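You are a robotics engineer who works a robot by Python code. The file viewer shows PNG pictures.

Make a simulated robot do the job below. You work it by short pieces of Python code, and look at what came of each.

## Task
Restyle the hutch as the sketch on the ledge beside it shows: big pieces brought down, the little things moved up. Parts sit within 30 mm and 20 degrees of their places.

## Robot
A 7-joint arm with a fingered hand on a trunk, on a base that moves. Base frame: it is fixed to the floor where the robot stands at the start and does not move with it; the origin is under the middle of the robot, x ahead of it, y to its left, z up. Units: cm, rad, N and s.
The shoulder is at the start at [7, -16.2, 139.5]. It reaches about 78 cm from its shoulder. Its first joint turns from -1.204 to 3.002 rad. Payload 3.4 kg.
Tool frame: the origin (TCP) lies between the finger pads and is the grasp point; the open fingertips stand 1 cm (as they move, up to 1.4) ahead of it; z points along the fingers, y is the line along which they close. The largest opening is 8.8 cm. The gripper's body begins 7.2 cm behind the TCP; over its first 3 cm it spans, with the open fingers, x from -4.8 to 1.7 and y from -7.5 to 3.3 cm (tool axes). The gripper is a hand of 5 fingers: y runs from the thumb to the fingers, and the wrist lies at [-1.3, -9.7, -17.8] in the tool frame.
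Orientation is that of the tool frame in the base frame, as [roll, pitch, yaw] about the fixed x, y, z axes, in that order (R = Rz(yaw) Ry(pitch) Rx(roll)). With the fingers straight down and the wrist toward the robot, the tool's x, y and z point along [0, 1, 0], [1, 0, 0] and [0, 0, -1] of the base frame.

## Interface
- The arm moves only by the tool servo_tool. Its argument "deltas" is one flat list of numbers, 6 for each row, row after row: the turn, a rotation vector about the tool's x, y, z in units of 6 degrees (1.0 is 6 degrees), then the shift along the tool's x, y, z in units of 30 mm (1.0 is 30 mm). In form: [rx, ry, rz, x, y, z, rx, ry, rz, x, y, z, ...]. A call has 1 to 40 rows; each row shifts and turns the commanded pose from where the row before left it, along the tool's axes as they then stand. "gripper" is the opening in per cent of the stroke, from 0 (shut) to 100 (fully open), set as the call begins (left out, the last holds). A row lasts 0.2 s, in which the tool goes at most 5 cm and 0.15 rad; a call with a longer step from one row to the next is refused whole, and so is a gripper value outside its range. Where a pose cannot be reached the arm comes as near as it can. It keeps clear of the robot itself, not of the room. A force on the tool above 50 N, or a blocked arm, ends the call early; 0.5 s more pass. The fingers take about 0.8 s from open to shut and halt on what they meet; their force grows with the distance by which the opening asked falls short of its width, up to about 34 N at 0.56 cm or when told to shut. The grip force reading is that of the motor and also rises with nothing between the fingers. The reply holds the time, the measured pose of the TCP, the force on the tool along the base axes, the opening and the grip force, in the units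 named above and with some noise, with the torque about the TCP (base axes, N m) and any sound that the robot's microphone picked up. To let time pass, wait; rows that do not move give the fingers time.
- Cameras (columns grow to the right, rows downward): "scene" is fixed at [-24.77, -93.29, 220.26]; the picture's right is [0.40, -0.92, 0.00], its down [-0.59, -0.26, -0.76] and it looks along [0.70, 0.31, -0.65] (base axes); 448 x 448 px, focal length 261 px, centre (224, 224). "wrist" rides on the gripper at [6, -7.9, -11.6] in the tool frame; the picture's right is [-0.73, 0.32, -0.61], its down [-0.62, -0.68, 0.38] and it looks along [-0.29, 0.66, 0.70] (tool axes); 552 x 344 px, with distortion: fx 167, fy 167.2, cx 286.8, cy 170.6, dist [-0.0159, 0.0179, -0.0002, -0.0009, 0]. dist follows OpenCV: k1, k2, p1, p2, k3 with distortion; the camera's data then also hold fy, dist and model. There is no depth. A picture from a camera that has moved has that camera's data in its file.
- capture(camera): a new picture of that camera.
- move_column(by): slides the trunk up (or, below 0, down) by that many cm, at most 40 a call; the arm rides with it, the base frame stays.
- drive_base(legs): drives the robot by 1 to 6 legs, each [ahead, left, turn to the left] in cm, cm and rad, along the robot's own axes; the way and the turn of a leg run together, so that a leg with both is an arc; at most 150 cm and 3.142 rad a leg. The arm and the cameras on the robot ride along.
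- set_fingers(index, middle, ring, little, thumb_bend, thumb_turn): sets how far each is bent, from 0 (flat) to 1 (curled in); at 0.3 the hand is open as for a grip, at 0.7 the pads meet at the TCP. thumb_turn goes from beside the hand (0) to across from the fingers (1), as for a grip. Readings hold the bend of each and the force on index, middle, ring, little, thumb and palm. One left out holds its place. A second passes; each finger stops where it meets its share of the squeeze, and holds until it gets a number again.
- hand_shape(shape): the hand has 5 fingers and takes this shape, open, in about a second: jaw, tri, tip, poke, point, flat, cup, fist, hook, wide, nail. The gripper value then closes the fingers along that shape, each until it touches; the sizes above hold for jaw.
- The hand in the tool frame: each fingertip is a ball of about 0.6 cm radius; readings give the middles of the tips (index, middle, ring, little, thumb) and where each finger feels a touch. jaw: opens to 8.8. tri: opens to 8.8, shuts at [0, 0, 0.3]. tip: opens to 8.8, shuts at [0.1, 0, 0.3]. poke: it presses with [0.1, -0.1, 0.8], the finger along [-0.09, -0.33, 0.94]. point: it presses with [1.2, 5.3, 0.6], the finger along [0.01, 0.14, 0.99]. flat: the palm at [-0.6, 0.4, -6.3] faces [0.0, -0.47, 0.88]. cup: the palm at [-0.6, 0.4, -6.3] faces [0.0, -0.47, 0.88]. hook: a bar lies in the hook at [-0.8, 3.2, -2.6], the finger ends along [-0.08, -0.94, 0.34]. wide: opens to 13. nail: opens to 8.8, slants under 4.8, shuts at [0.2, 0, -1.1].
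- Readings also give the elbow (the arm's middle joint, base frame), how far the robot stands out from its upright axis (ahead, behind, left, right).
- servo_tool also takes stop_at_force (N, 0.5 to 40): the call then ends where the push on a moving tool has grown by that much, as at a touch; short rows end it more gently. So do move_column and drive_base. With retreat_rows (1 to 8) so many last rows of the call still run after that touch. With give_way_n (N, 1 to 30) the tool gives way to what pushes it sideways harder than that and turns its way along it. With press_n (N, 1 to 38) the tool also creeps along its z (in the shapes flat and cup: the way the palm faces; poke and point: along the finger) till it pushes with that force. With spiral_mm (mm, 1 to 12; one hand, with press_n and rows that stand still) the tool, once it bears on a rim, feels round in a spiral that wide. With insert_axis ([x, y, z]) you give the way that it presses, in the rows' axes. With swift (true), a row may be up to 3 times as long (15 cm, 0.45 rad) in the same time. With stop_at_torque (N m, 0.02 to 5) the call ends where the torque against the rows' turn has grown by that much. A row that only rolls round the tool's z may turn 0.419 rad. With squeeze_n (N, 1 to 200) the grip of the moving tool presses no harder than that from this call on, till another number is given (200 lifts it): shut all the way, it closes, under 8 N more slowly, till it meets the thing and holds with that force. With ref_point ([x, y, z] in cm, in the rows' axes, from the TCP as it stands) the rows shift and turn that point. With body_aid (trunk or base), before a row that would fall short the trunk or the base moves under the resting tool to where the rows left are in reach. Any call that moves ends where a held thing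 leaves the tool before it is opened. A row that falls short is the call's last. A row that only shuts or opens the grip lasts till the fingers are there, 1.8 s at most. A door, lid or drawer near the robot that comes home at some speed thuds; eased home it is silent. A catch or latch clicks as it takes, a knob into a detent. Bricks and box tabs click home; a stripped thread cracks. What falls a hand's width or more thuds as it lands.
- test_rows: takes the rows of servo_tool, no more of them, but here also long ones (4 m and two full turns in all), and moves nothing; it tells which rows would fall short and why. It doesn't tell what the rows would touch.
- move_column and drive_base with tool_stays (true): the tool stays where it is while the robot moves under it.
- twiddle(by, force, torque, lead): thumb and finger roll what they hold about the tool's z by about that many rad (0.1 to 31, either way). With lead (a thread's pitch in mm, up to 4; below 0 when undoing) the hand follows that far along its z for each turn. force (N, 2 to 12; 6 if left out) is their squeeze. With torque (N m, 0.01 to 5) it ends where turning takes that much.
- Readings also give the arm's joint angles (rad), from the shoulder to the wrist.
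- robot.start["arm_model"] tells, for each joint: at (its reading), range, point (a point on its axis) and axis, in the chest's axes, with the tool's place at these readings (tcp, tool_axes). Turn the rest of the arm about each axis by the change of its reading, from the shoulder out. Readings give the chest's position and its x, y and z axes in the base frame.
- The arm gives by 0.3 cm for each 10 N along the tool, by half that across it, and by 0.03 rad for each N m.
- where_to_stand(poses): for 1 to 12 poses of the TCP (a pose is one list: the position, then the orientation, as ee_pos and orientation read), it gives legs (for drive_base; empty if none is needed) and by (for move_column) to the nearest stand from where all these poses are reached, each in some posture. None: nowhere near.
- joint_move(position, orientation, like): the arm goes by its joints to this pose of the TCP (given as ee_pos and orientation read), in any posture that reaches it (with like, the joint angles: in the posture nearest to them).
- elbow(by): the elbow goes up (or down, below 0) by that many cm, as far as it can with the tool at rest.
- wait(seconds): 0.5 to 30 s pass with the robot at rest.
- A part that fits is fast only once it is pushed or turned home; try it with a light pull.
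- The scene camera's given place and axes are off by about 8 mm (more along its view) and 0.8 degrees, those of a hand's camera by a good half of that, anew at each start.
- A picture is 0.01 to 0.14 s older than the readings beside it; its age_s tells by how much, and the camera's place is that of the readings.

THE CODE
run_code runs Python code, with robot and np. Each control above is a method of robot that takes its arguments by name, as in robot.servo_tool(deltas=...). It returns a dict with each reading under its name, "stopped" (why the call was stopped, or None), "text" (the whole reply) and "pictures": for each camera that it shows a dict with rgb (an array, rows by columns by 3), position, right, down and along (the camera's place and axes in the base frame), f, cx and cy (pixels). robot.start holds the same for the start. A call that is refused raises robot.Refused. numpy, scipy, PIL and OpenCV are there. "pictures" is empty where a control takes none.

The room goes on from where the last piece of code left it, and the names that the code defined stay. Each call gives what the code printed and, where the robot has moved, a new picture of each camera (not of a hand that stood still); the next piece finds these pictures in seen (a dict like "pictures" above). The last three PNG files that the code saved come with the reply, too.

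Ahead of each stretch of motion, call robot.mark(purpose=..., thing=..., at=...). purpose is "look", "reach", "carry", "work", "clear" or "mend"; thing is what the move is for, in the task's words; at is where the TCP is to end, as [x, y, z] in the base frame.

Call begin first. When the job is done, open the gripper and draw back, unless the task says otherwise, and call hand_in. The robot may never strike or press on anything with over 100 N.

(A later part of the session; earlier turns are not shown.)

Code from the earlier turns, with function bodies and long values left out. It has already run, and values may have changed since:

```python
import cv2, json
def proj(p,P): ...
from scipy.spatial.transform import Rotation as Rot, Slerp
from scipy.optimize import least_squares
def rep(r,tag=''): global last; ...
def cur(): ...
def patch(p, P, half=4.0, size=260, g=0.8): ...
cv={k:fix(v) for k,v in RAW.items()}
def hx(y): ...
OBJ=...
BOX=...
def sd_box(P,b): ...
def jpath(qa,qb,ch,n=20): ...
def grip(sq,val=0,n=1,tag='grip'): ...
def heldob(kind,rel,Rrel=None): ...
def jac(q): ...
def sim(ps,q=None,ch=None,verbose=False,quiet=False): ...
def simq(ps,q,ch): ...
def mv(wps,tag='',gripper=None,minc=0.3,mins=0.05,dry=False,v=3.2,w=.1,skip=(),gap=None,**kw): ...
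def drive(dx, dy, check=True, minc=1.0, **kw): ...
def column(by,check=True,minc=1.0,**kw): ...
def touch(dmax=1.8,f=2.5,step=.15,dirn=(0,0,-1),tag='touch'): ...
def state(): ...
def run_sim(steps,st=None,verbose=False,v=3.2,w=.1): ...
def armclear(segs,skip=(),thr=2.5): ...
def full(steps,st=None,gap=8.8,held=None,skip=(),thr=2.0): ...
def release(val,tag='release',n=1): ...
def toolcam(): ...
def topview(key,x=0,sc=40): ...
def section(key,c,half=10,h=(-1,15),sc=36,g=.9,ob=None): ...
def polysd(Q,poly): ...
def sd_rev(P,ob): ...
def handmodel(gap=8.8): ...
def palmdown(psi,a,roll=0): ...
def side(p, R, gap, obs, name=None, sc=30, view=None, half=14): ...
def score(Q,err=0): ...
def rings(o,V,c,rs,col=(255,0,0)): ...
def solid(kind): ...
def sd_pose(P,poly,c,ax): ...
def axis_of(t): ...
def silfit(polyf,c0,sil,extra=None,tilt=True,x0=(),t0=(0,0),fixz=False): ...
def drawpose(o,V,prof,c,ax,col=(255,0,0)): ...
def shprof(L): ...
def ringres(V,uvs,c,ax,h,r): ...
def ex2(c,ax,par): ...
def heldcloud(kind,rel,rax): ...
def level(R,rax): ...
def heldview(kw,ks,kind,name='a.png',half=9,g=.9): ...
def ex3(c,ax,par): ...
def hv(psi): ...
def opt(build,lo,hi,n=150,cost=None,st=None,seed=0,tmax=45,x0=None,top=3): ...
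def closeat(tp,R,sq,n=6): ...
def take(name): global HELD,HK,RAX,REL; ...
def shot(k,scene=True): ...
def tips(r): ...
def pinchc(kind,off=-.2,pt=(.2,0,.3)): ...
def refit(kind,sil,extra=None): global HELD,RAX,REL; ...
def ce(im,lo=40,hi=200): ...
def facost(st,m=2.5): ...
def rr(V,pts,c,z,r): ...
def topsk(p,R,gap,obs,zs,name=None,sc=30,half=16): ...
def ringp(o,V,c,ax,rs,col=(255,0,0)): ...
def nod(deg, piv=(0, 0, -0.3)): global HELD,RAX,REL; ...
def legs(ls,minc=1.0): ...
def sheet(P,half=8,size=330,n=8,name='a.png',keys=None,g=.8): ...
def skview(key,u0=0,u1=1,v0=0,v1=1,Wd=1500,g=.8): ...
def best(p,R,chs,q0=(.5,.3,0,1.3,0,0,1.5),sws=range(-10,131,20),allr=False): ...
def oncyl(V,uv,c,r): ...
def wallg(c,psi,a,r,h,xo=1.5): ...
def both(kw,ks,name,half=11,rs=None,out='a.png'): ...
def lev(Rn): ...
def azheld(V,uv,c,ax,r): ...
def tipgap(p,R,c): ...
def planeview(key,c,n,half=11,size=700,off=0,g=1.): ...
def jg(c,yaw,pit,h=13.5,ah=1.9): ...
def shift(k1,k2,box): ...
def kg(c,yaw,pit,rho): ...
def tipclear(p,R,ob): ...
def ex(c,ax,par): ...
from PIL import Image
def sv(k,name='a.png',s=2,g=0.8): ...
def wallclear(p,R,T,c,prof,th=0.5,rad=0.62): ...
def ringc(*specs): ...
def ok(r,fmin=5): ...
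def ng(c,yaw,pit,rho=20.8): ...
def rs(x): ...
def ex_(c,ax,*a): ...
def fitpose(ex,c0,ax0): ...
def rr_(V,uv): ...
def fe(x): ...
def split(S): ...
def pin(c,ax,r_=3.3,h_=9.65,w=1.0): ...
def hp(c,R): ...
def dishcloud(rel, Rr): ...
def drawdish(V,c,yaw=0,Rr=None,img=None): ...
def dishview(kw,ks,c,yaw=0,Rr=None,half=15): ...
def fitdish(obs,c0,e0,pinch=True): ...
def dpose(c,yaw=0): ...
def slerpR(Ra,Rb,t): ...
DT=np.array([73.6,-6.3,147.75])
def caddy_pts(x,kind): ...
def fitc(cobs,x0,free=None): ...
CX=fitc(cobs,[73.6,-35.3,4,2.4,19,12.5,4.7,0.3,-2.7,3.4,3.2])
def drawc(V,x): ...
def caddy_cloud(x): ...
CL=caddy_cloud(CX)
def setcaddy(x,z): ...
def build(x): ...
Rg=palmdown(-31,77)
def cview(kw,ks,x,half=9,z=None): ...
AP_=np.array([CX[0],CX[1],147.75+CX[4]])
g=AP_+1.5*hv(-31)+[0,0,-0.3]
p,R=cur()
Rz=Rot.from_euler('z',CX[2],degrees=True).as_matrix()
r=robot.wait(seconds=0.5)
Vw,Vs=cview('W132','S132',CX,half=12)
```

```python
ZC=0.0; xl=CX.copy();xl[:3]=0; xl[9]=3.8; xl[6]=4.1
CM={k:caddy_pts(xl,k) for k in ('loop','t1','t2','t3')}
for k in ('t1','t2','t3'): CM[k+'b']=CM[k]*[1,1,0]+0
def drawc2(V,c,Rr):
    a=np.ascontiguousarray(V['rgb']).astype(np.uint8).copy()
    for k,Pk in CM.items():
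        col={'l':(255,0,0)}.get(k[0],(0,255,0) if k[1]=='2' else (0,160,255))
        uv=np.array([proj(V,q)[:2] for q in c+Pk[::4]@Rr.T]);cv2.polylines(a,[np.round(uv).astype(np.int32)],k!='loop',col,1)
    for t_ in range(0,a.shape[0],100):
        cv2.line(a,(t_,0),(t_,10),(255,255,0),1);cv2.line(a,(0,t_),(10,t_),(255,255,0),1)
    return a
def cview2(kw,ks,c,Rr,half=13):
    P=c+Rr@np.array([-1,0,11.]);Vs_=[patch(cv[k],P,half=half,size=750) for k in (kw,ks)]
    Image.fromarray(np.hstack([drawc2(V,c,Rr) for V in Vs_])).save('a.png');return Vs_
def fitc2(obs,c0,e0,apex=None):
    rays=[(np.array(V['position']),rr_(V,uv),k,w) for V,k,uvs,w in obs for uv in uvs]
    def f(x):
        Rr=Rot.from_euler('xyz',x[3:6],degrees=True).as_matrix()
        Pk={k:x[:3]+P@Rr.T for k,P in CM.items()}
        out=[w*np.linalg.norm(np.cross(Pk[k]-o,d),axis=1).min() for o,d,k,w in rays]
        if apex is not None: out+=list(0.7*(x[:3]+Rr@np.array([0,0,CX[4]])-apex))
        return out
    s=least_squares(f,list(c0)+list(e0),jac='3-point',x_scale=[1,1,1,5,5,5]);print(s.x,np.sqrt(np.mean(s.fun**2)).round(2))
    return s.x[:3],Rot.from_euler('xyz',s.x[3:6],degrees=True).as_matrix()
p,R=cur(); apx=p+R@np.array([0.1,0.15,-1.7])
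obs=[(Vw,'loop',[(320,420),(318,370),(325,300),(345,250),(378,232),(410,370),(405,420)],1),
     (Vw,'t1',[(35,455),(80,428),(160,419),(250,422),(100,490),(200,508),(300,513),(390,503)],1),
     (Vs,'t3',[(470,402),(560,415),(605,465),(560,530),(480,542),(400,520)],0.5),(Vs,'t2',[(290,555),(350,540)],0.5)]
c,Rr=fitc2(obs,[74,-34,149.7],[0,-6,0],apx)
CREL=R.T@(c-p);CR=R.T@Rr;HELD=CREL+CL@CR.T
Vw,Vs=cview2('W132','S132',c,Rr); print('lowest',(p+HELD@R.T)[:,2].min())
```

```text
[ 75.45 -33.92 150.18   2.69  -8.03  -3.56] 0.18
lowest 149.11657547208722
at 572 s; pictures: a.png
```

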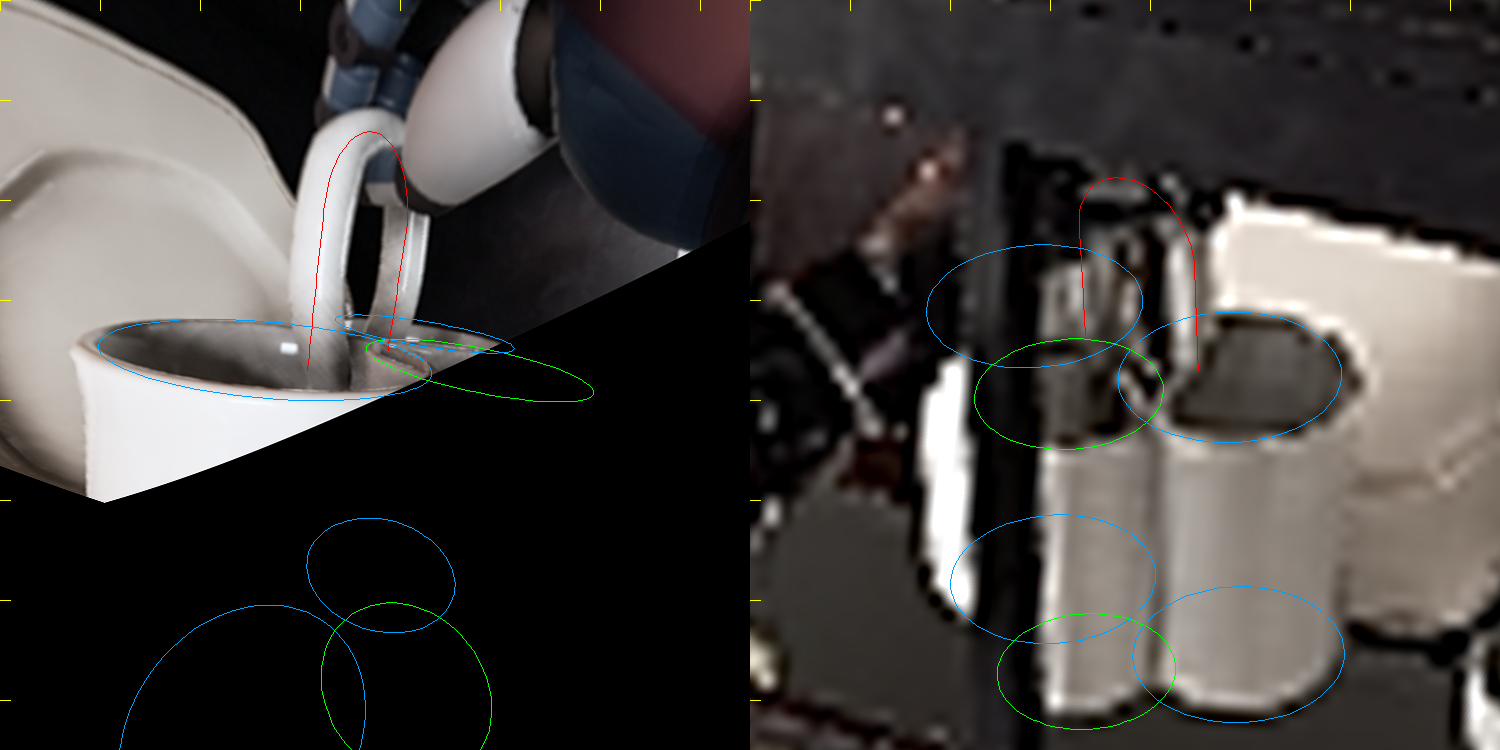

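```python
p0,R0=cur()
DP=DT+dishcloud(np.zeros(3),np.eye(3))
from scipy.spatial import cKDTree
def dense(x):
    t=np.linspace(0,2*np.pi,60,endpoint=False);Pp=[]
    for (ax_,ay_,r_) in [(x[7],4.1,3.85),(x[7],-4.1,3.85),(x[8],0,3.2)]:
        for h in (0,1.5,3,6,12.3): Pp.append(np.c_[ax_+r_*np.cos(t),ay_+r_*np.sin(t),h+0*t])
    return np.vstack(Pp)
t=np.linspace(0,2*np.pi,300);n=2.44
DP=DT+np.c_[5.4*np.sign(np.cos(t))*np.abs(np.cos(t))**(2/n),12.5*np.sign(np.sin(t))*np.abs(np.sin(t))**(2/n),4+0*t]
CD=CREL+dense(CX)@CR.T
path=[p0,p0+[-2.6,4.6,0],p0+[-6.5,7.6,0],p0+[-12,10,0]]
for a,b in zip(path[:-1],path[1:]):
    for t_ in (0.33,0.67,1):
        q=a+(b-a)*t_; Wc=q+CD@R0.T
        print(q,'dish %.1f'%cKDTree(DP[:,:2]).query(Wc[Wc[:,2]<152.5][:,:2])[0].min(),'post %.1f'%sd_box(Wc,BOX['postR']).min())
W=[(q,R0,1.2) for q in path[1:]]
full([('arm',W),('base',(-12,15,0)),('base',(0,0,-40))],gap=0.1,held=HELD,thr=2.5,skip=('dish',))
```

```text
[ 73.68 -33.69 167.86] dish 5.6 post 3.7
[ 72.8  -32.13 167.86] dish 4.1 post 3.8
[ 71.94 -30.61 167.86] dish 2.6 post 4.2
[ 70.65 -29.62 167.86] dish 1.8 post 3.3
[ 69.33 -28.6  167.86] dish 1.3 post 2.6
[ 68.04 -27.61 167.86] dish 1.1 post 2.3
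[ 66.23 -26.82 167.86] dish 1.6 post 2.0
[ 64.36 -26.   167.86] dish 2.6 post 2.4
[ 62.54 -25.21 167.86] dish 3.8 post 3.2
 arm {'lim': 0.23, 'j': 6.0, 'sig': 8.13, 'j2': 0.91, 'j6': -0.54, 'j4': 1.01, 'step': 0.07} err 0 step 0.07 end [ 1.33  0.91 -0.5   1.85 -0.08 -1.18  0.75] sw 45
score 0.23 {'lim': 0.23, 'j': 6.0, 'sig': 8.13, 'j2': 0.91, 'j6': -0.54, 'j4': 1.01, 'step': 0.07}
clear(16 rows): [(1.2, 'top', 'HELD', 0), (1.5, 'postR', 'palm', 0), (1.7, 'head', 'palm', 11.5), (1.9, 'postR', 'HELD', 10.5)]
clear(8 rows): [(2.0, 'head', 'fing', 0), (2.3, 'top', 'HELD', 0)]
clear(15 rows): []
forearm: []
at 572 s; pictures: none, as the robot has not moved
```

```python
W=[(p0+[-2.6,4.3,0],R0,1.0),(p0+[-6.5,7.1,0],R0,1.0),(p0+[-12,9.8,0],R0,1.1)]
r=mv(W,'out',gap=0.1,skip=('dish',));tips(r)
p,R=cur();shot(133);Vw,Vs=cview2('W133','S133',p+R@CREL,R@CR,half=16)
```

```text
clear(18 rows): [(1.2, 'top', 'HELD', 0)]
  joints 0.24 {'lim': 0.24, 'j': 6.0, 'sig': 8.13, 'j2': 0.91, 'j6': -0.54, 'j4': 1.01, 'step': 0.06} step 0.06
out t 576.3 pos [62.43, -25.3, 167.91] F [0.7, -0.3, -8.9] M [-0.13, -0.13, -0.03] gap 0.02 ff [1.4, 3.8, 1.6, 0.0, 9.4, 0.0] q [1.33, 0.897, -0.497, 1.855, -0.087, -1.178, 0.747] elb [32.64, -27.21, 142.06] base [5.66, 12.45, -0.004] chz 144.48  
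   [[0.28, 0.37, 0.25], [-1.0, 0.13, 0.07], [-2.41, -0.08, -0.1], [-3.54, 0.22, -0.97], [0.04, -0.27, 0.17]] [[0.32, 0.68, -1.22], [-0.78, 0.0, -0.07], [-1.99, -0.35, -0.2], None, [0.25, -0.68, -1.82]] mean None gf 19.9
at 576 s; pictures: scene, wrist, a.png
```

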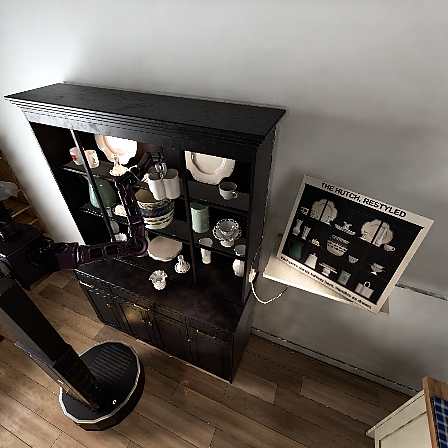

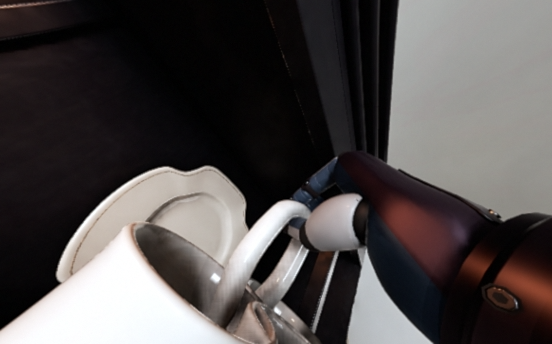

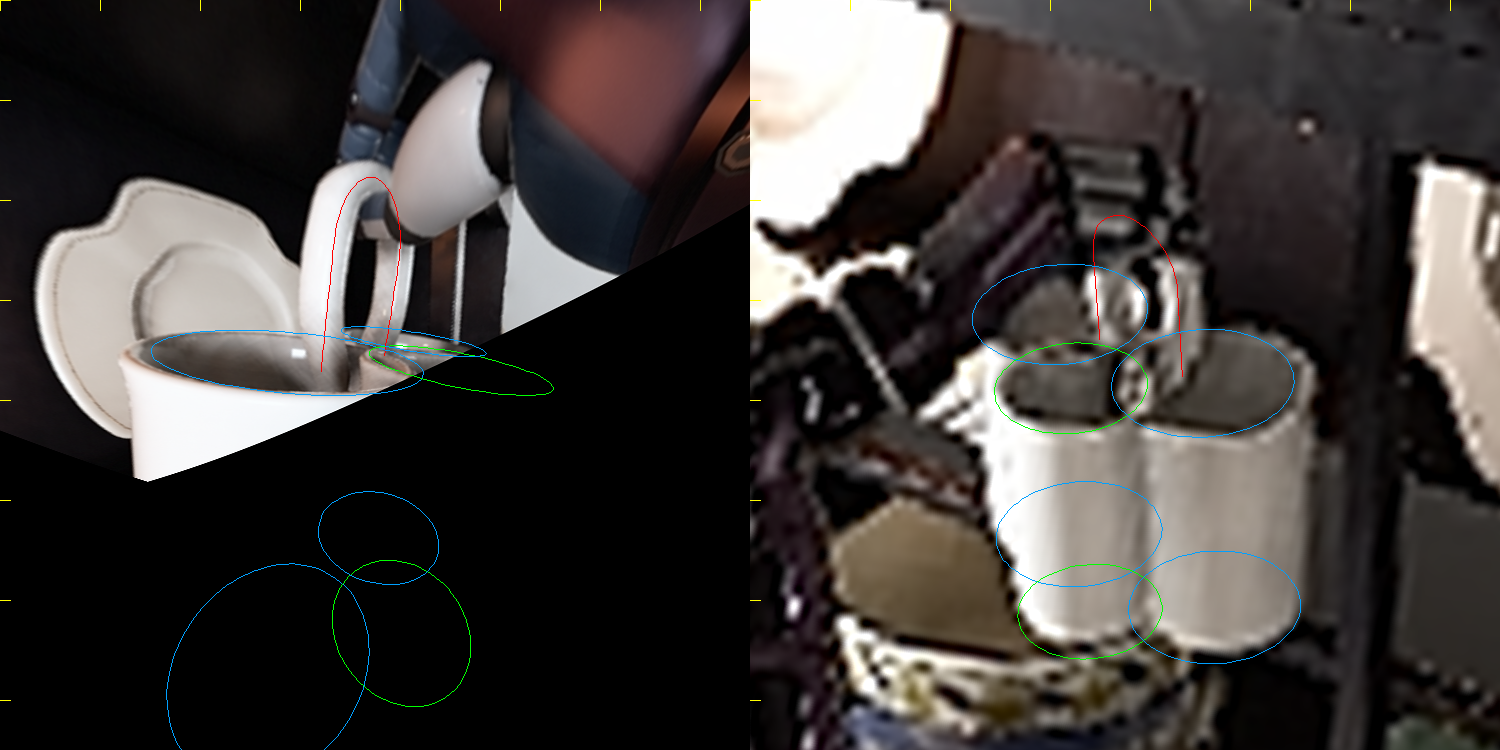

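```python
p0,R0=cur()
EV=np.array([52.0,-16.1,83.45])
def build(x):
    bx,by,sy,ps2,pv,pv2=x; dz=-40
    R2=Rot.from_euler('z',ps2+31,degrees=True).as_matrix()@R0
    gs=np.array([51.5,sy,83.9+18.3])+1.7*hv(ps2)
    gv,Rv=wallg(EV,-22 if pv<0 else 38,60,3.3,9.6,0.25)
    gt,Rt=wallg(np.array([73.6,-6.3,147.8]),pv2,62,3.3,9.6,0.25)
    S=[('base',(bx,by,0)),('base',(0,0,dz)),('arm',[(gs+[0,0,14],R2),(gs+[0,0,2.5],R2),(gs,R2,1),(gs-7*hv(ps2),R2),(gv-6*Rv[:,2]+[0,0,3],Rv),(gv,Rv,1),(gv+[-1,2,23],Rt)]),
       ('base',(0,0,40)),('arm',[(gt+[-10,0,5],Rt),(gt+[0,0,5],Rt),(gt,Rt,1)])]
    return S
for pv in (-1,1):
    res=opt(build,[-13,5,4,-25,pv,-10],[-9,22,8,10,pv+1e-3,30],n=50,tmax=40)
```

```text
0.125 [-12.5  12.4   6.1  -7.8  -1.  -10. ] 0.13 {'lim': 0.13, 'j': 4.0, 'sig': 5.29, 'j2': 1.36, 'j6': -0.59, 'j4': 0.91, 'step': 0.2} [ 1.45  0.53 -0.66  1.01  0.18 -0.59  0.6 ]
0.125 [-12.5  12.7   6.4  -8.   -1.  -10. ] 0.12 {'lim': 0.13, 'j': 4.0, 'sig': 5.02, 'j2': 1.37, 'j6': -0.58, 'j4': 0.9, 'step': 0.21} [ 1.45  0.53 -0.65  1.01  0.18 -0.58  0.59]
0.124 [-12.3  11.7   6.2  -2.3  -1.   -8.6] 0.12 {'lim': 0.12, 'j': 4.0, 'sig': 5.94, 'j2': 1.33, 'j6': -0.59, 'j4': 0.93, 'step': 0.2} [ 1.44  0.53 -0.65  1.03  0.21 -0.59  0.57]
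50 tries
-0.136 [-11.1   9.9   4.   -2.3   1.   18.3] -0.14 {'lim': -0.11, 'j': 7.0, 'sig': 1.14, 'j2': 1.53, 'j6': 0.99, 'j4': 0.58, 'step': 0.38} [ 1.51  0.58 -0.55  0.73 -1.53  0.57  2.39]
-0.147 [-11.7   8.    4.   -8.2   1.   21.9] -0.15 {'lim': -0.01, 'j': 7.0, 'sig': 1.18, 'j2': 1.38, 'j6': 1.05, 'j4': 0.33, 'step': 0.48} [ 1.55  0.5  -0.48  0.61 -1.47  0.64  2.23]
-0.235 [-11.5   7.4   4.   -7.6   1.   22.7] -0.23 {'lim': -0.01, 'j': 7.0, 'sig': 1.77, 'j2': 1.37, 'j6': 1.05, 'j4': 0.4, 'step': 0.56} [ 1.54  0.5  -0.46  0.64 -1.49  0.65  2.26]
50 tries
at 576 s; pictures: none, as the robot has not moved
```

```python
x=[-12,12,6.3,-8,-1,-10]; S=build(x)
full(S[:2]+[('arm',S[2][1][:3])],gap=0.1,held=HELD,thr=3)
robot.mark(purpose='carry',thing='utensil caddy',at=[float(v) for v in S[2][1][2][0]])
def okc(r): return r['stopped'] is None and r['force'][2]<-4
r=legs([(-12,12)])
if okc(r):
    r=column(-40)
    if okc(r):
        r=mv(S[2][1][:2],'over counter',gap=0.1,v=2.0,w=0.06)
tips(r)
p,R=cur();shot(134);Vw,Vs=cview2('W134','S134',p+R@CREL,R@CR,half=16)
```

```text
arm {'lim': 0.21, 'j': 6.0, 'sig': 9.86, 'j2': 0.9, 'j6': -0.96, 'j4': 1.85, 'step': 0.09} err 0 step 0.09 end [ 0.64  0.68 -0.63  2.09 -0.72 -0.96  1.25] sw 51
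score 0.21 {'lim': 0.21, 'j': 6.0, 'sig': 9.86, 'j2': 0.9, 'j6': -0.96, 'j4': 1.85, 'step': 0.09}
clear(7 rows): [(2.0, 'dish', 'HELD', 0), (2.0, 'head', 'fing', 0), (2.4, 'top', 'HELD', 0)]
clear(15 rows): []
clear(16 rows): [(-0.4, 'counter', 'HELD', 15), (0.5, 'floor', 'HELD', 12.5)]
forearm: []
clear(10 rows): [(2.0, 'dish', 'HELD', 0), (2.0, 'head', 'fing', 0), (2.4, 'top', 'HELD', 0)]
drive t 578.4 pos [50.69, -13.37, 167.9] F [-0.3, 0.2, -8.2] M [-0.08, -0.14, 0.02] gap 0.02 ff [0.1, 0.0, 1.1, 0.1, 7.6, 0.0] q [1.33, 0.895, -0.497, 1.854, -0.087, -1.178, 0.747] elb [20.85, -15.31, 141.94] base [-6.36, 24.16, -0.011] chz 144.53  
clear(22 rows): []
column t 583.8 pos [50.59, -13.39, 128.01] F [-0.2, -0.2, -8.6] M [-0.07, -0.11, 0.03] gap 0.02 ff [0.0, 0.1, 1.4, 0.1, 8.7, 0.0] q [1.325, 0.895, -0.492, 1.855, -0.089, -1.178, 0.745] elb [21.05, -15.35, 102.12] base [-6.36, 24.16, -0.011] chz 104.66  
clear(20 rows): [(0.9, 'floor', 'HELD', 19)]
  joints 0.22 {'lim': 0.22, 'j': 6.0, 'sig': 10.21, 'j2': 0.91, 'j6': -0.98, 'j4': 1.85, 'step': 0.06} step 0.06
over counter t 589.0 pos [53.2, 5.8, 104.38] F [-0.2, 0.0, -8.3] M [-0.05, -0.14, -0.03] gap 0.02 ff [0.1, 0.0, 1.1, 0.0, 8.7, 0.0] q [0.688, 0.684, -0.613, 2.11, -0.646, -0.962, 1.194] elb [18.52, -10.4, 86.76] base [-6.36, 24.16, -0.011] chz 104.53  
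  off by [ 0.02 -0.26 -0.32] 0.4
   [[0.29, 0.43, 0.35], [-0.77, 0.04, 0.08], [-2.35, -0.21, -0.16], [-3.54, 0.22, -0.97], [0.0, -0.07, 0.1]] [None, None, [-2.08, -0.41, -0.43], None, [-0.01, -0.44, -1.66]] mean None gf 19.9
at 589 s; pictures: scene, wrist, a.png
```

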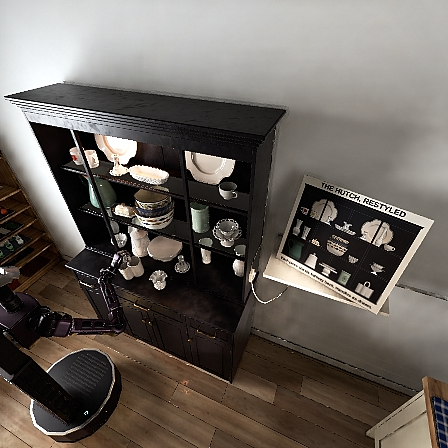

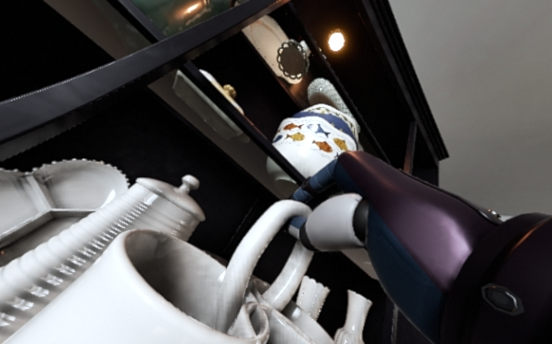

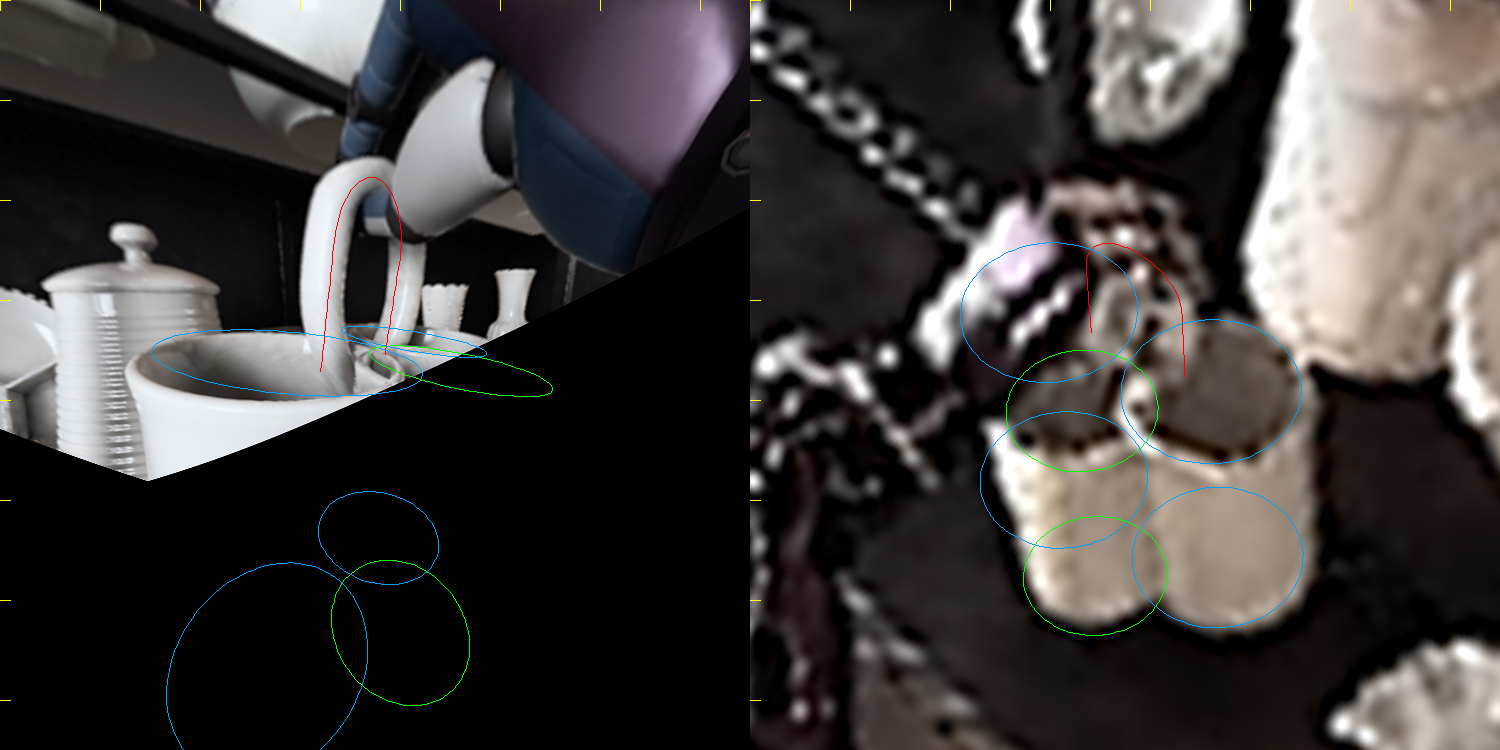

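```python
p,R=cur();Wc=p+HELD@R.T;print(Wc[Wc[:,2].argmin()],Wc[:,0].max())
r=mv([(p+[-2.2,0,-(Wc[:,2].min()-84.6)],R,0.8)],'down',gap=0.1,minc=0.2)
r=touch(dmax=1.6,f=3,step=0.15)
p,R=cur();c=p+R@CREL;Rr=R@CR;Wc=p+HELD@R.T;low=Wc[Wc[:,2].argmin()];print('low',low,Rot.from_matrix(Rr).as_euler('xyz',degrees=True))
shot(135);Vw,Vs=cview2('W135','S135',c,Rr,half=16)
```

```text
[47.1   3.97 85.62] 58.356387695894064
clear(5 rows): [(0.7, 'counter', 'HELD', 3.5), (0.7, 'floor', 'HELD', 0)]
  joints 0.3 {'lim': 0.32, 'j': 4.0, 'sig': 9.93, 'j2': 0.72, 'j6': -0.96, 'j4': 2.11, 'step': 0.03} step 0.03
down t 590.3 pos [51.14, 6.01, 103.57] F [0.3, 0.7, -8.1] M [-0.02, -0.12, -0.05] gap 0.02 ff [0.0, 0.1, 0.5, 0.0, 8.3, 0.0] q [0.621, 0.702, -0.602, 2.194, -0.672, -0.998, 1.189] elb [16.8, -10.65, 85.83] base [-6.36, 24.16, -0.011] chz 104.53  
touch t 592.7 pos [51.1, 6.1, 102.34] F [0.0, -0.6, -6.5] M [-0.06, -0.1, 0.0] gap 0.02 ff [0.0, 0.0, 0.6, 0.0, 7.3, 0.0] q [0.592, 0.702, -0.611, 2.182, -0.716, -0.984, 1.223] elb [16.18, -10.71, 85.4] base [-6.36, 24.16, -0.011] chz 104.56 STOP stopped in row 9: the force on the tool changed by as much as was asked; the commanded pose now lies on the row's line, as far along as the tool got
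low [44.93  4.27 83.6 ] [ 2.72 -7.98 19.81]
at 593 s; pictures: scene, wrist, a.png
```

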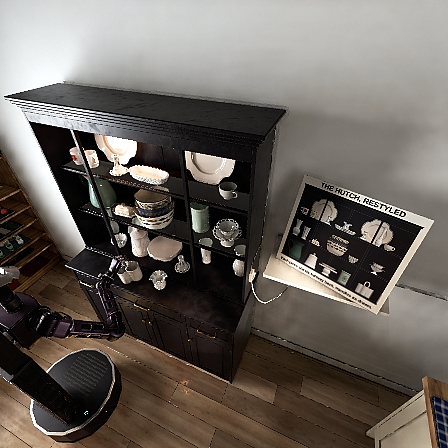

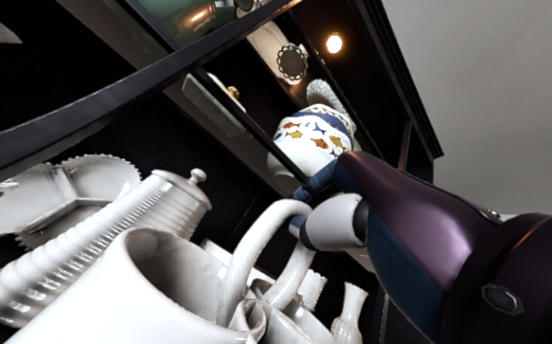

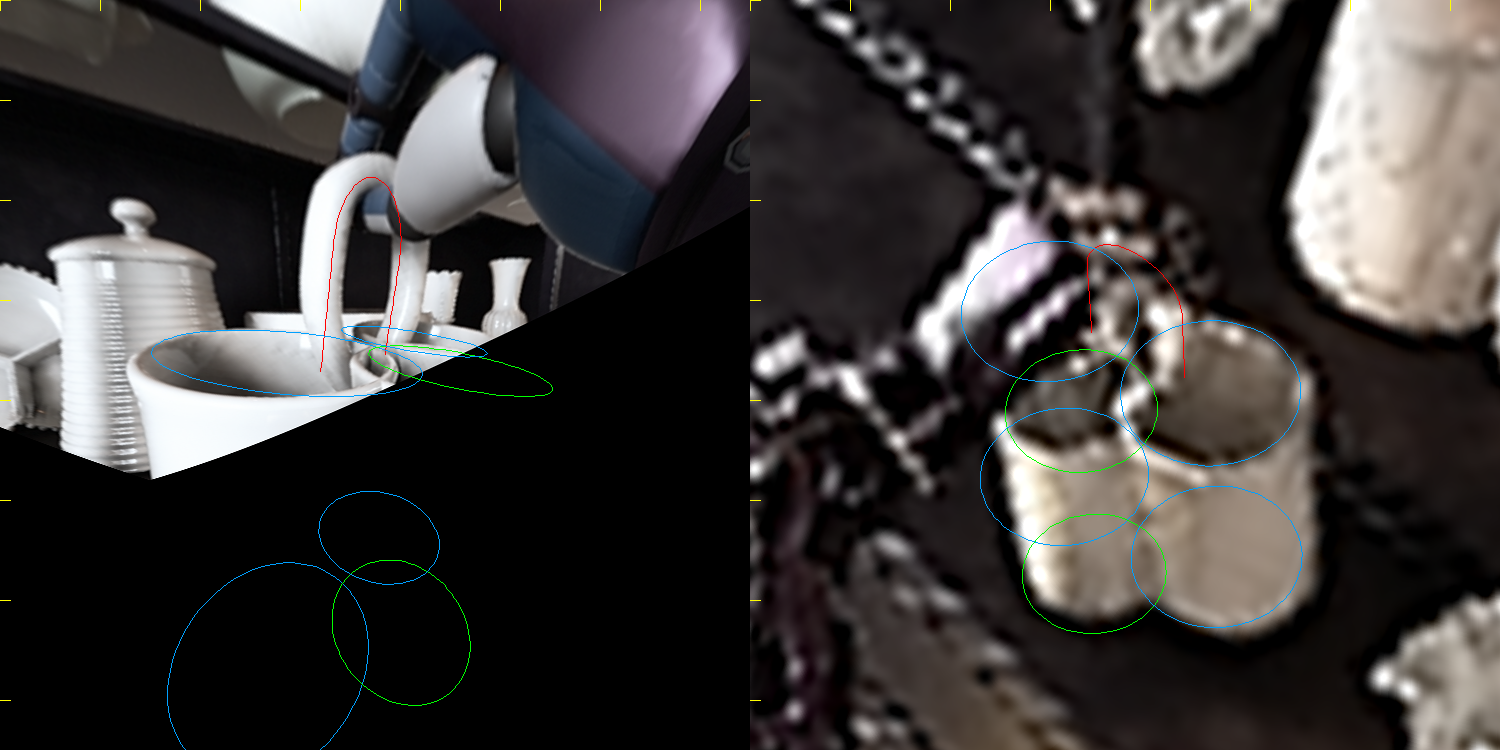

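```python
p,R=cur()
r=mv([(p+1.7*hv(12)+[0,0,-0.55],R,0.3)],'rock',gap=0.1,minc=-3);tips(r)
robot.mark(purpose='clear',thing='utensil caddy',at=[float(v) for v in p-5*hv(-8)])
if r['force'][2]>-3:
    r=release(50);tips(r);HELD=None
shot(136);Vw,Vs=cview2('W136','S136',np.array([51.5,7,83.9]),Rot.from_euler('z',12,degrees=True).as_matrix(),half=14)
```

```text
clear(8 rows): [(-0.8, 'counter', 'HELD', 7), (0.9, 'floor', 'HELD', 7)]
  joints 0.32 {'lim': 0.33, 'j': 4.0, 'sig': 9.72, 'j2': 0.71, 'j6': -0.95, 'j4': 2.11, 'step': 0.01} step 0.01
rock t 594.7 pos [52.72, 6.49, 101.92] F [0.9, 0.5, -5.1] M [-0.01, -0.09, 0.0] gap 0.02 ff [0.1, 0.1, 0.2, 0.1, 5.5, 0.0] q [0.614, 0.663, -0.618, 2.11, -0.735, -0.948, 1.236] elb [17.28, -9.8, 85.41] base [-6.36, 24.16, -0.011] chz 104.57  
   [[0.29, 0.43, 0.35], [-0.77, 0.04, 0.08], [-2.34, -0.31, -0.1], [-3.54, 0.22, -0.97], [0.0, -0.07, 0.1]] [None, None, None, None, [0.12, -0.33, -1.64]] mean None gf 19.4
at 595 s; pictures: scene, wrist, a.png
```

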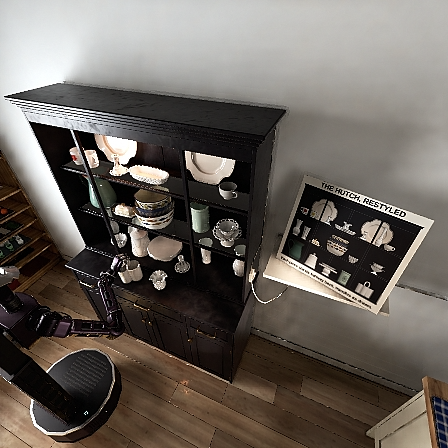

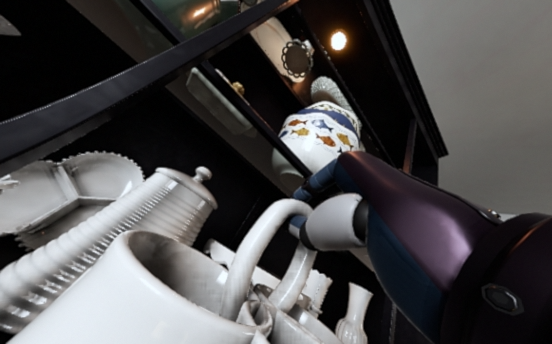

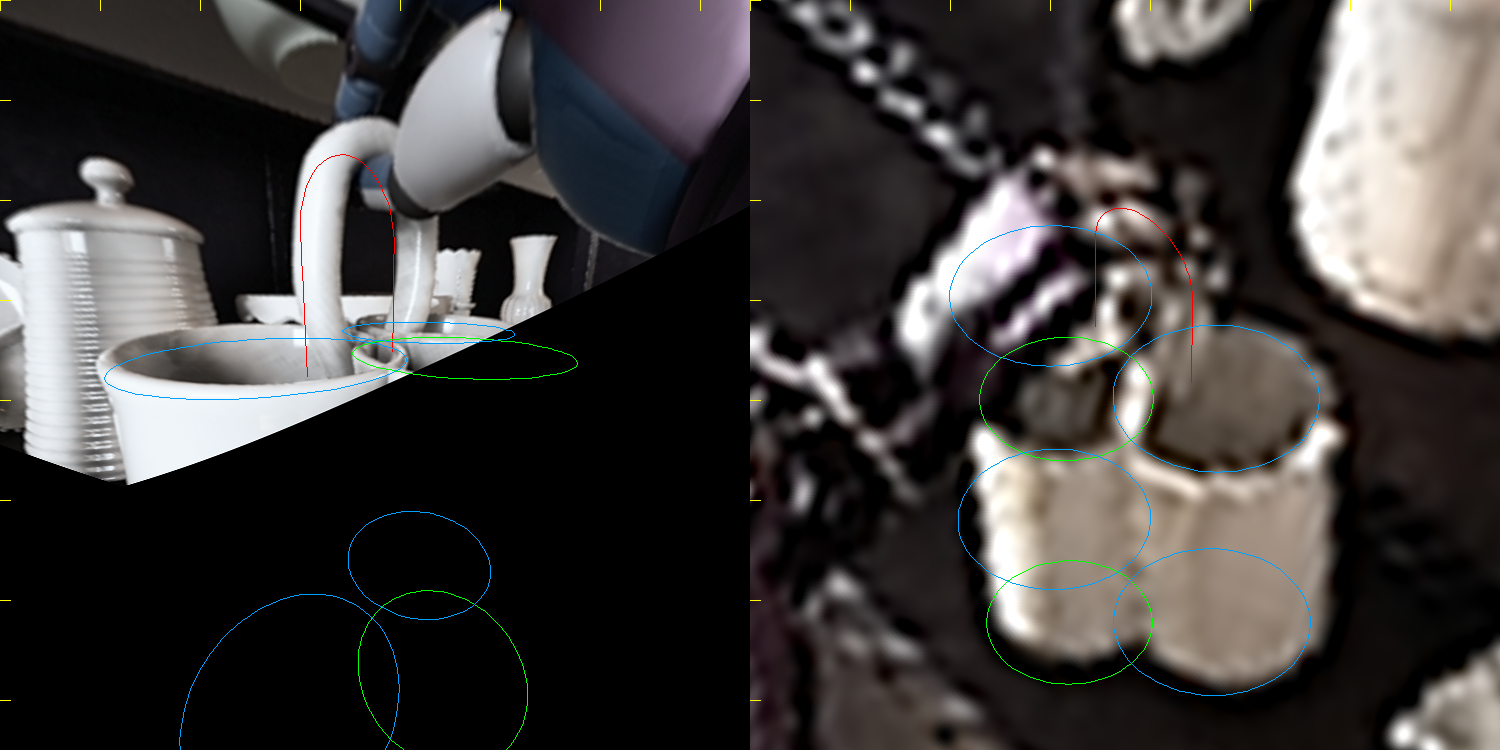

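```python
p,R=cur()
r=mv([(p+0.6*hv(10)+[0,0,-0.45],R,0.2)],'ease',gap=0.1,minc=-3);tips(r)
r=release(50);tips(r);HELD=None
shot(137);Vw,Vs=cview2('W137','S137',np.array([51.9,6.7,83.9]),Rot.from_euler('z',8,degrees=True).as_matrix(),half=14)
```

```text
clear(6 rows): [(-1.2, 'counter', 'HELD', 4.5), (0.3, 'floor', 'HELD', 5)]
  joints 0.32 {'lim': 0.4, 'j': 4.0, 'sig': 9.63, 'j2': 0.67, 'j6': -0.93, 'j4': 2.08, 'step': 0.01} step 0.01
ease t 596.2 pos [53.39, 6.56, 101.64] F [1.6, 0.5, 0.3] M [0.01, -0.01, 0.02] gap 0.02 ff [0.0, 0.1, 0.4, 0.0, 2.5, 0.0] q [0.618, 0.648, -0.618, 2.077, -0.752, -0.927, 1.248] elb [17.5, -9.39, 84.79] base [-6.36, 24.16, -0.011] chz 104.57  
   [[0.23, 0.59, 0.24], [-0.8, 0.15, 0.05], [-2.34, -0.31, -0.1], [-3.54, 0.22, -0.97], [-0.02, 0.04, 0.06]] [None, None, [-2.18, -0.3, -0.6], None, [0.07, -0.3, -1.67]] mean None gf 19.8
release t 598.7 pos [53.41, 6.5, 101.6] F [0.1, 0.0, 0.9] M [0.02, 0.01, -0.02] gap 4.28 ff [0.0, 0.0, 0.0, 0.0, 0.0, 0.0] q [0.618, 0.644, -0.618, 2.072, -0.752, -0.923, 1.248] elb [17.55, -9.04, 84.89] base [-6.36, 24.16, -0.011] chz 104.68  
   [[0.48, 2.82, 0.41], [-0.88, 2.69, 0.27], [-2.23, 2.78, 0.02], [-3.54, 2.98, -0.99], [-0.03, -2.91, 0.14]] None mean [0.63, 0.22, -0.39] gf 0.0
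at 599 s; pictures: scene, wrist, a.png
```

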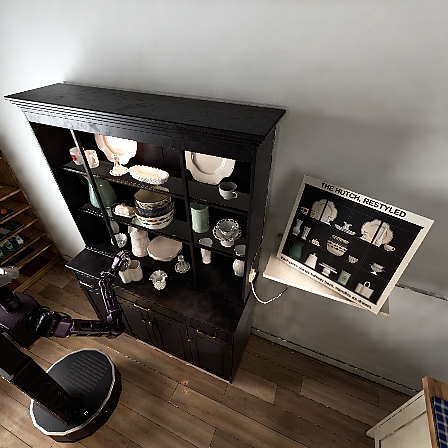

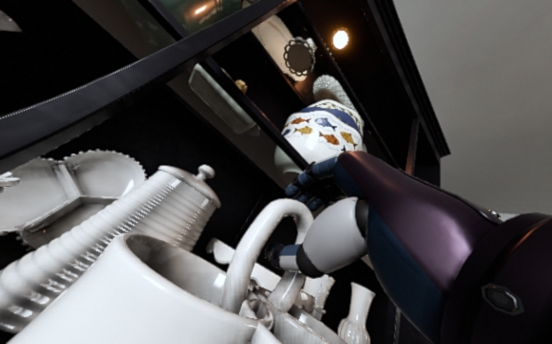

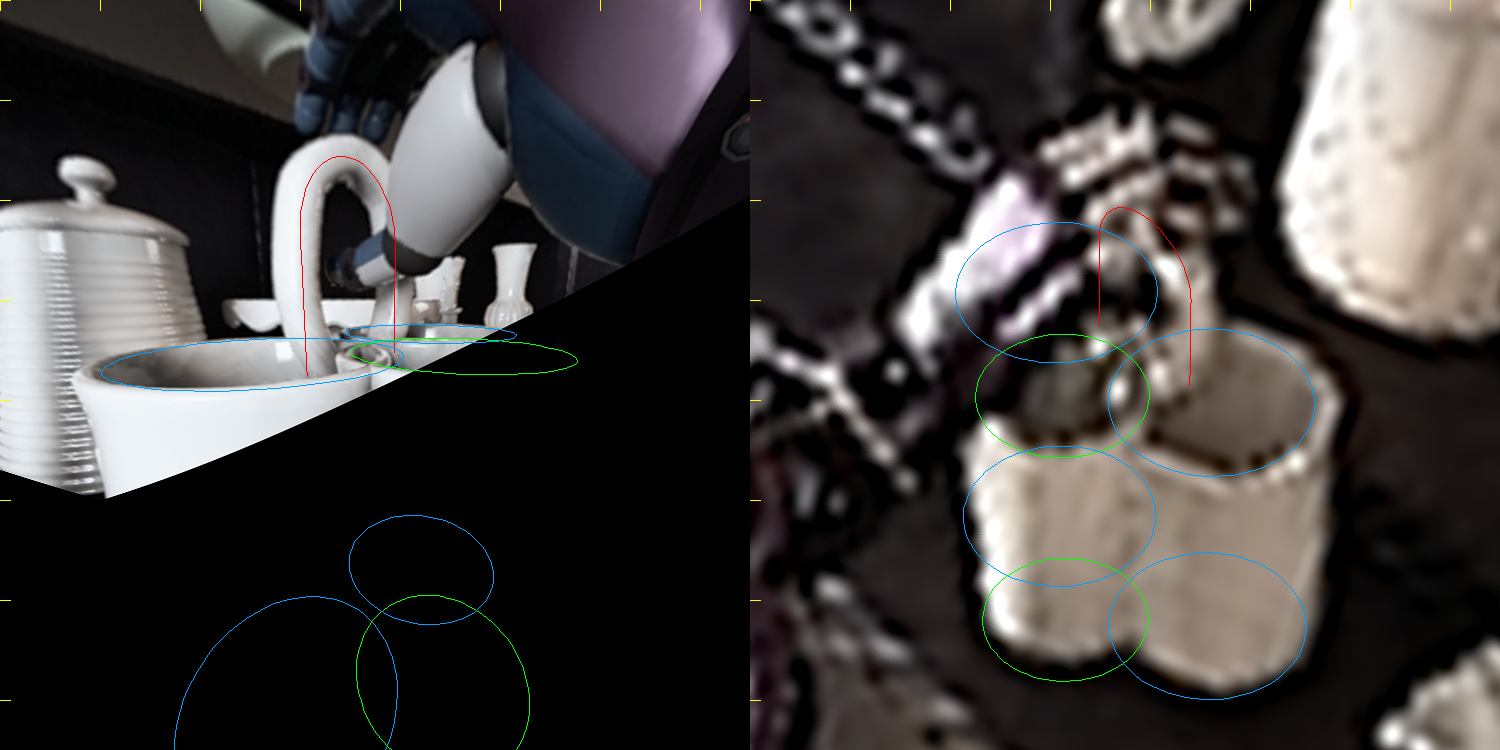

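```python
CX[:3]=[52.1,6.8,8]; setcaddy(CX,83.9)
p0,R0=cur()
gv,Rv=wallg(EV,-23,61,3.05,9.6,0.25)
pre=gv-Rv[:,2]*4.5+Rv[:,1]*0.3
W=[(p0-hv(-8)*3+[0,0,0.4],R0,1),(p0-hv(-8)*6.5+[0,0,1.5],R0),(np.array([45,-8,101.]),palmdown(-20,66)),(pre,Rv,2)]
full([('arm',W)],gap=4.2,skip=('chandle',),thr=2.5)
r=mv(W[:2],'back',skip=('chandle',))
shot(138);cview2('W138','S138',np.array([52.1,6.8,83.9]),Rot.from_euler('z',8,degrees=True).as_matrix(),half=14);Image.open('a.png').save('b.png')
robot.mark(purpose='reach',thing='ruffled vase',at=[float(v) for v in gv])
r=mv(W[2:],'pre',gripper=42)
shot(139);Vw,Vs=both('W139','S139','epv',half=8)
```

```text
arm {'lim': 0.12, 'j': 4.0, 'sig': 7.15, 'j2': 1.21, 'j6': -0.92, 'j4': 2.07, 'step': 0.09} err 0 step 0.09 end [ 0.07  1.21 -0.19  2.21 -0.45 -1.06  1.51] sw 76
score 0.12 {'lim': 0.12, 'j': 4.0, 'sig': 7.15, 'j2': 1.21, 'j6': -0.92, 'j4': 2.07, 'step': 0.09}
clear(15 rows): [(1.7, 'o:t2', 'wrist', 0), (1.8, 'o:t1', 'thumb', 0), (1.9, 'o:t3', 'thumb', 0), (2.3, 'o:epv', 'thumb', 14)]
forearm: []
clear(6 rows): []
  joints 0.16 {'lim': 0.16, 'j': 4.0, 'sig': 9.62, 'j2': 0.72, 'j6': -0.92, 'j4': 2.07, 'step': 0.08} step 0.08
back t 600.3 pos [46.62, 7.55, 102.87] F [0.1, 0.1, 0.9] M [0.02, 0.0, 0.0] gap 4.28 ff [0.0, 0.1, 0.0, 0.0, 0.0, 0.1] q [0.534, 0.703, -0.614, 2.358, -0.712, -1.101, 1.133] elb [15.15, -10.58, 84.47] base [-6.36, 24.16, -0.011] chz 104.66  
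  off by [-0.35  0.15 -0.23] 0.2
clear(11 rows): []
  joints 0.12 {'lim': 0.12, 'j': 4.0, 'sig': 7.26, 'j2': 1.2, 'j6': -1.06, 'j4': 2.21, 'step': 0.09} step 0.09
pre t 602.8 pos [46.11, -13.42, 95.5] F [-1.1, 0.0, -0.4] M [-0.02, 0.0, 0.0] gap 3.74 ff [0.0, 0.1, 0.0, 0.0, 0.0, 0.0] q [0.113, 1.171, -0.208, 2.196, -0.44, -1.04, 1.463] elb [4.63, -20.03, 92.25] base [-6.36, 24.16, -0.011] chz 104.63
at 603 s; pictures: scene, wrist, b.png, a.png
```

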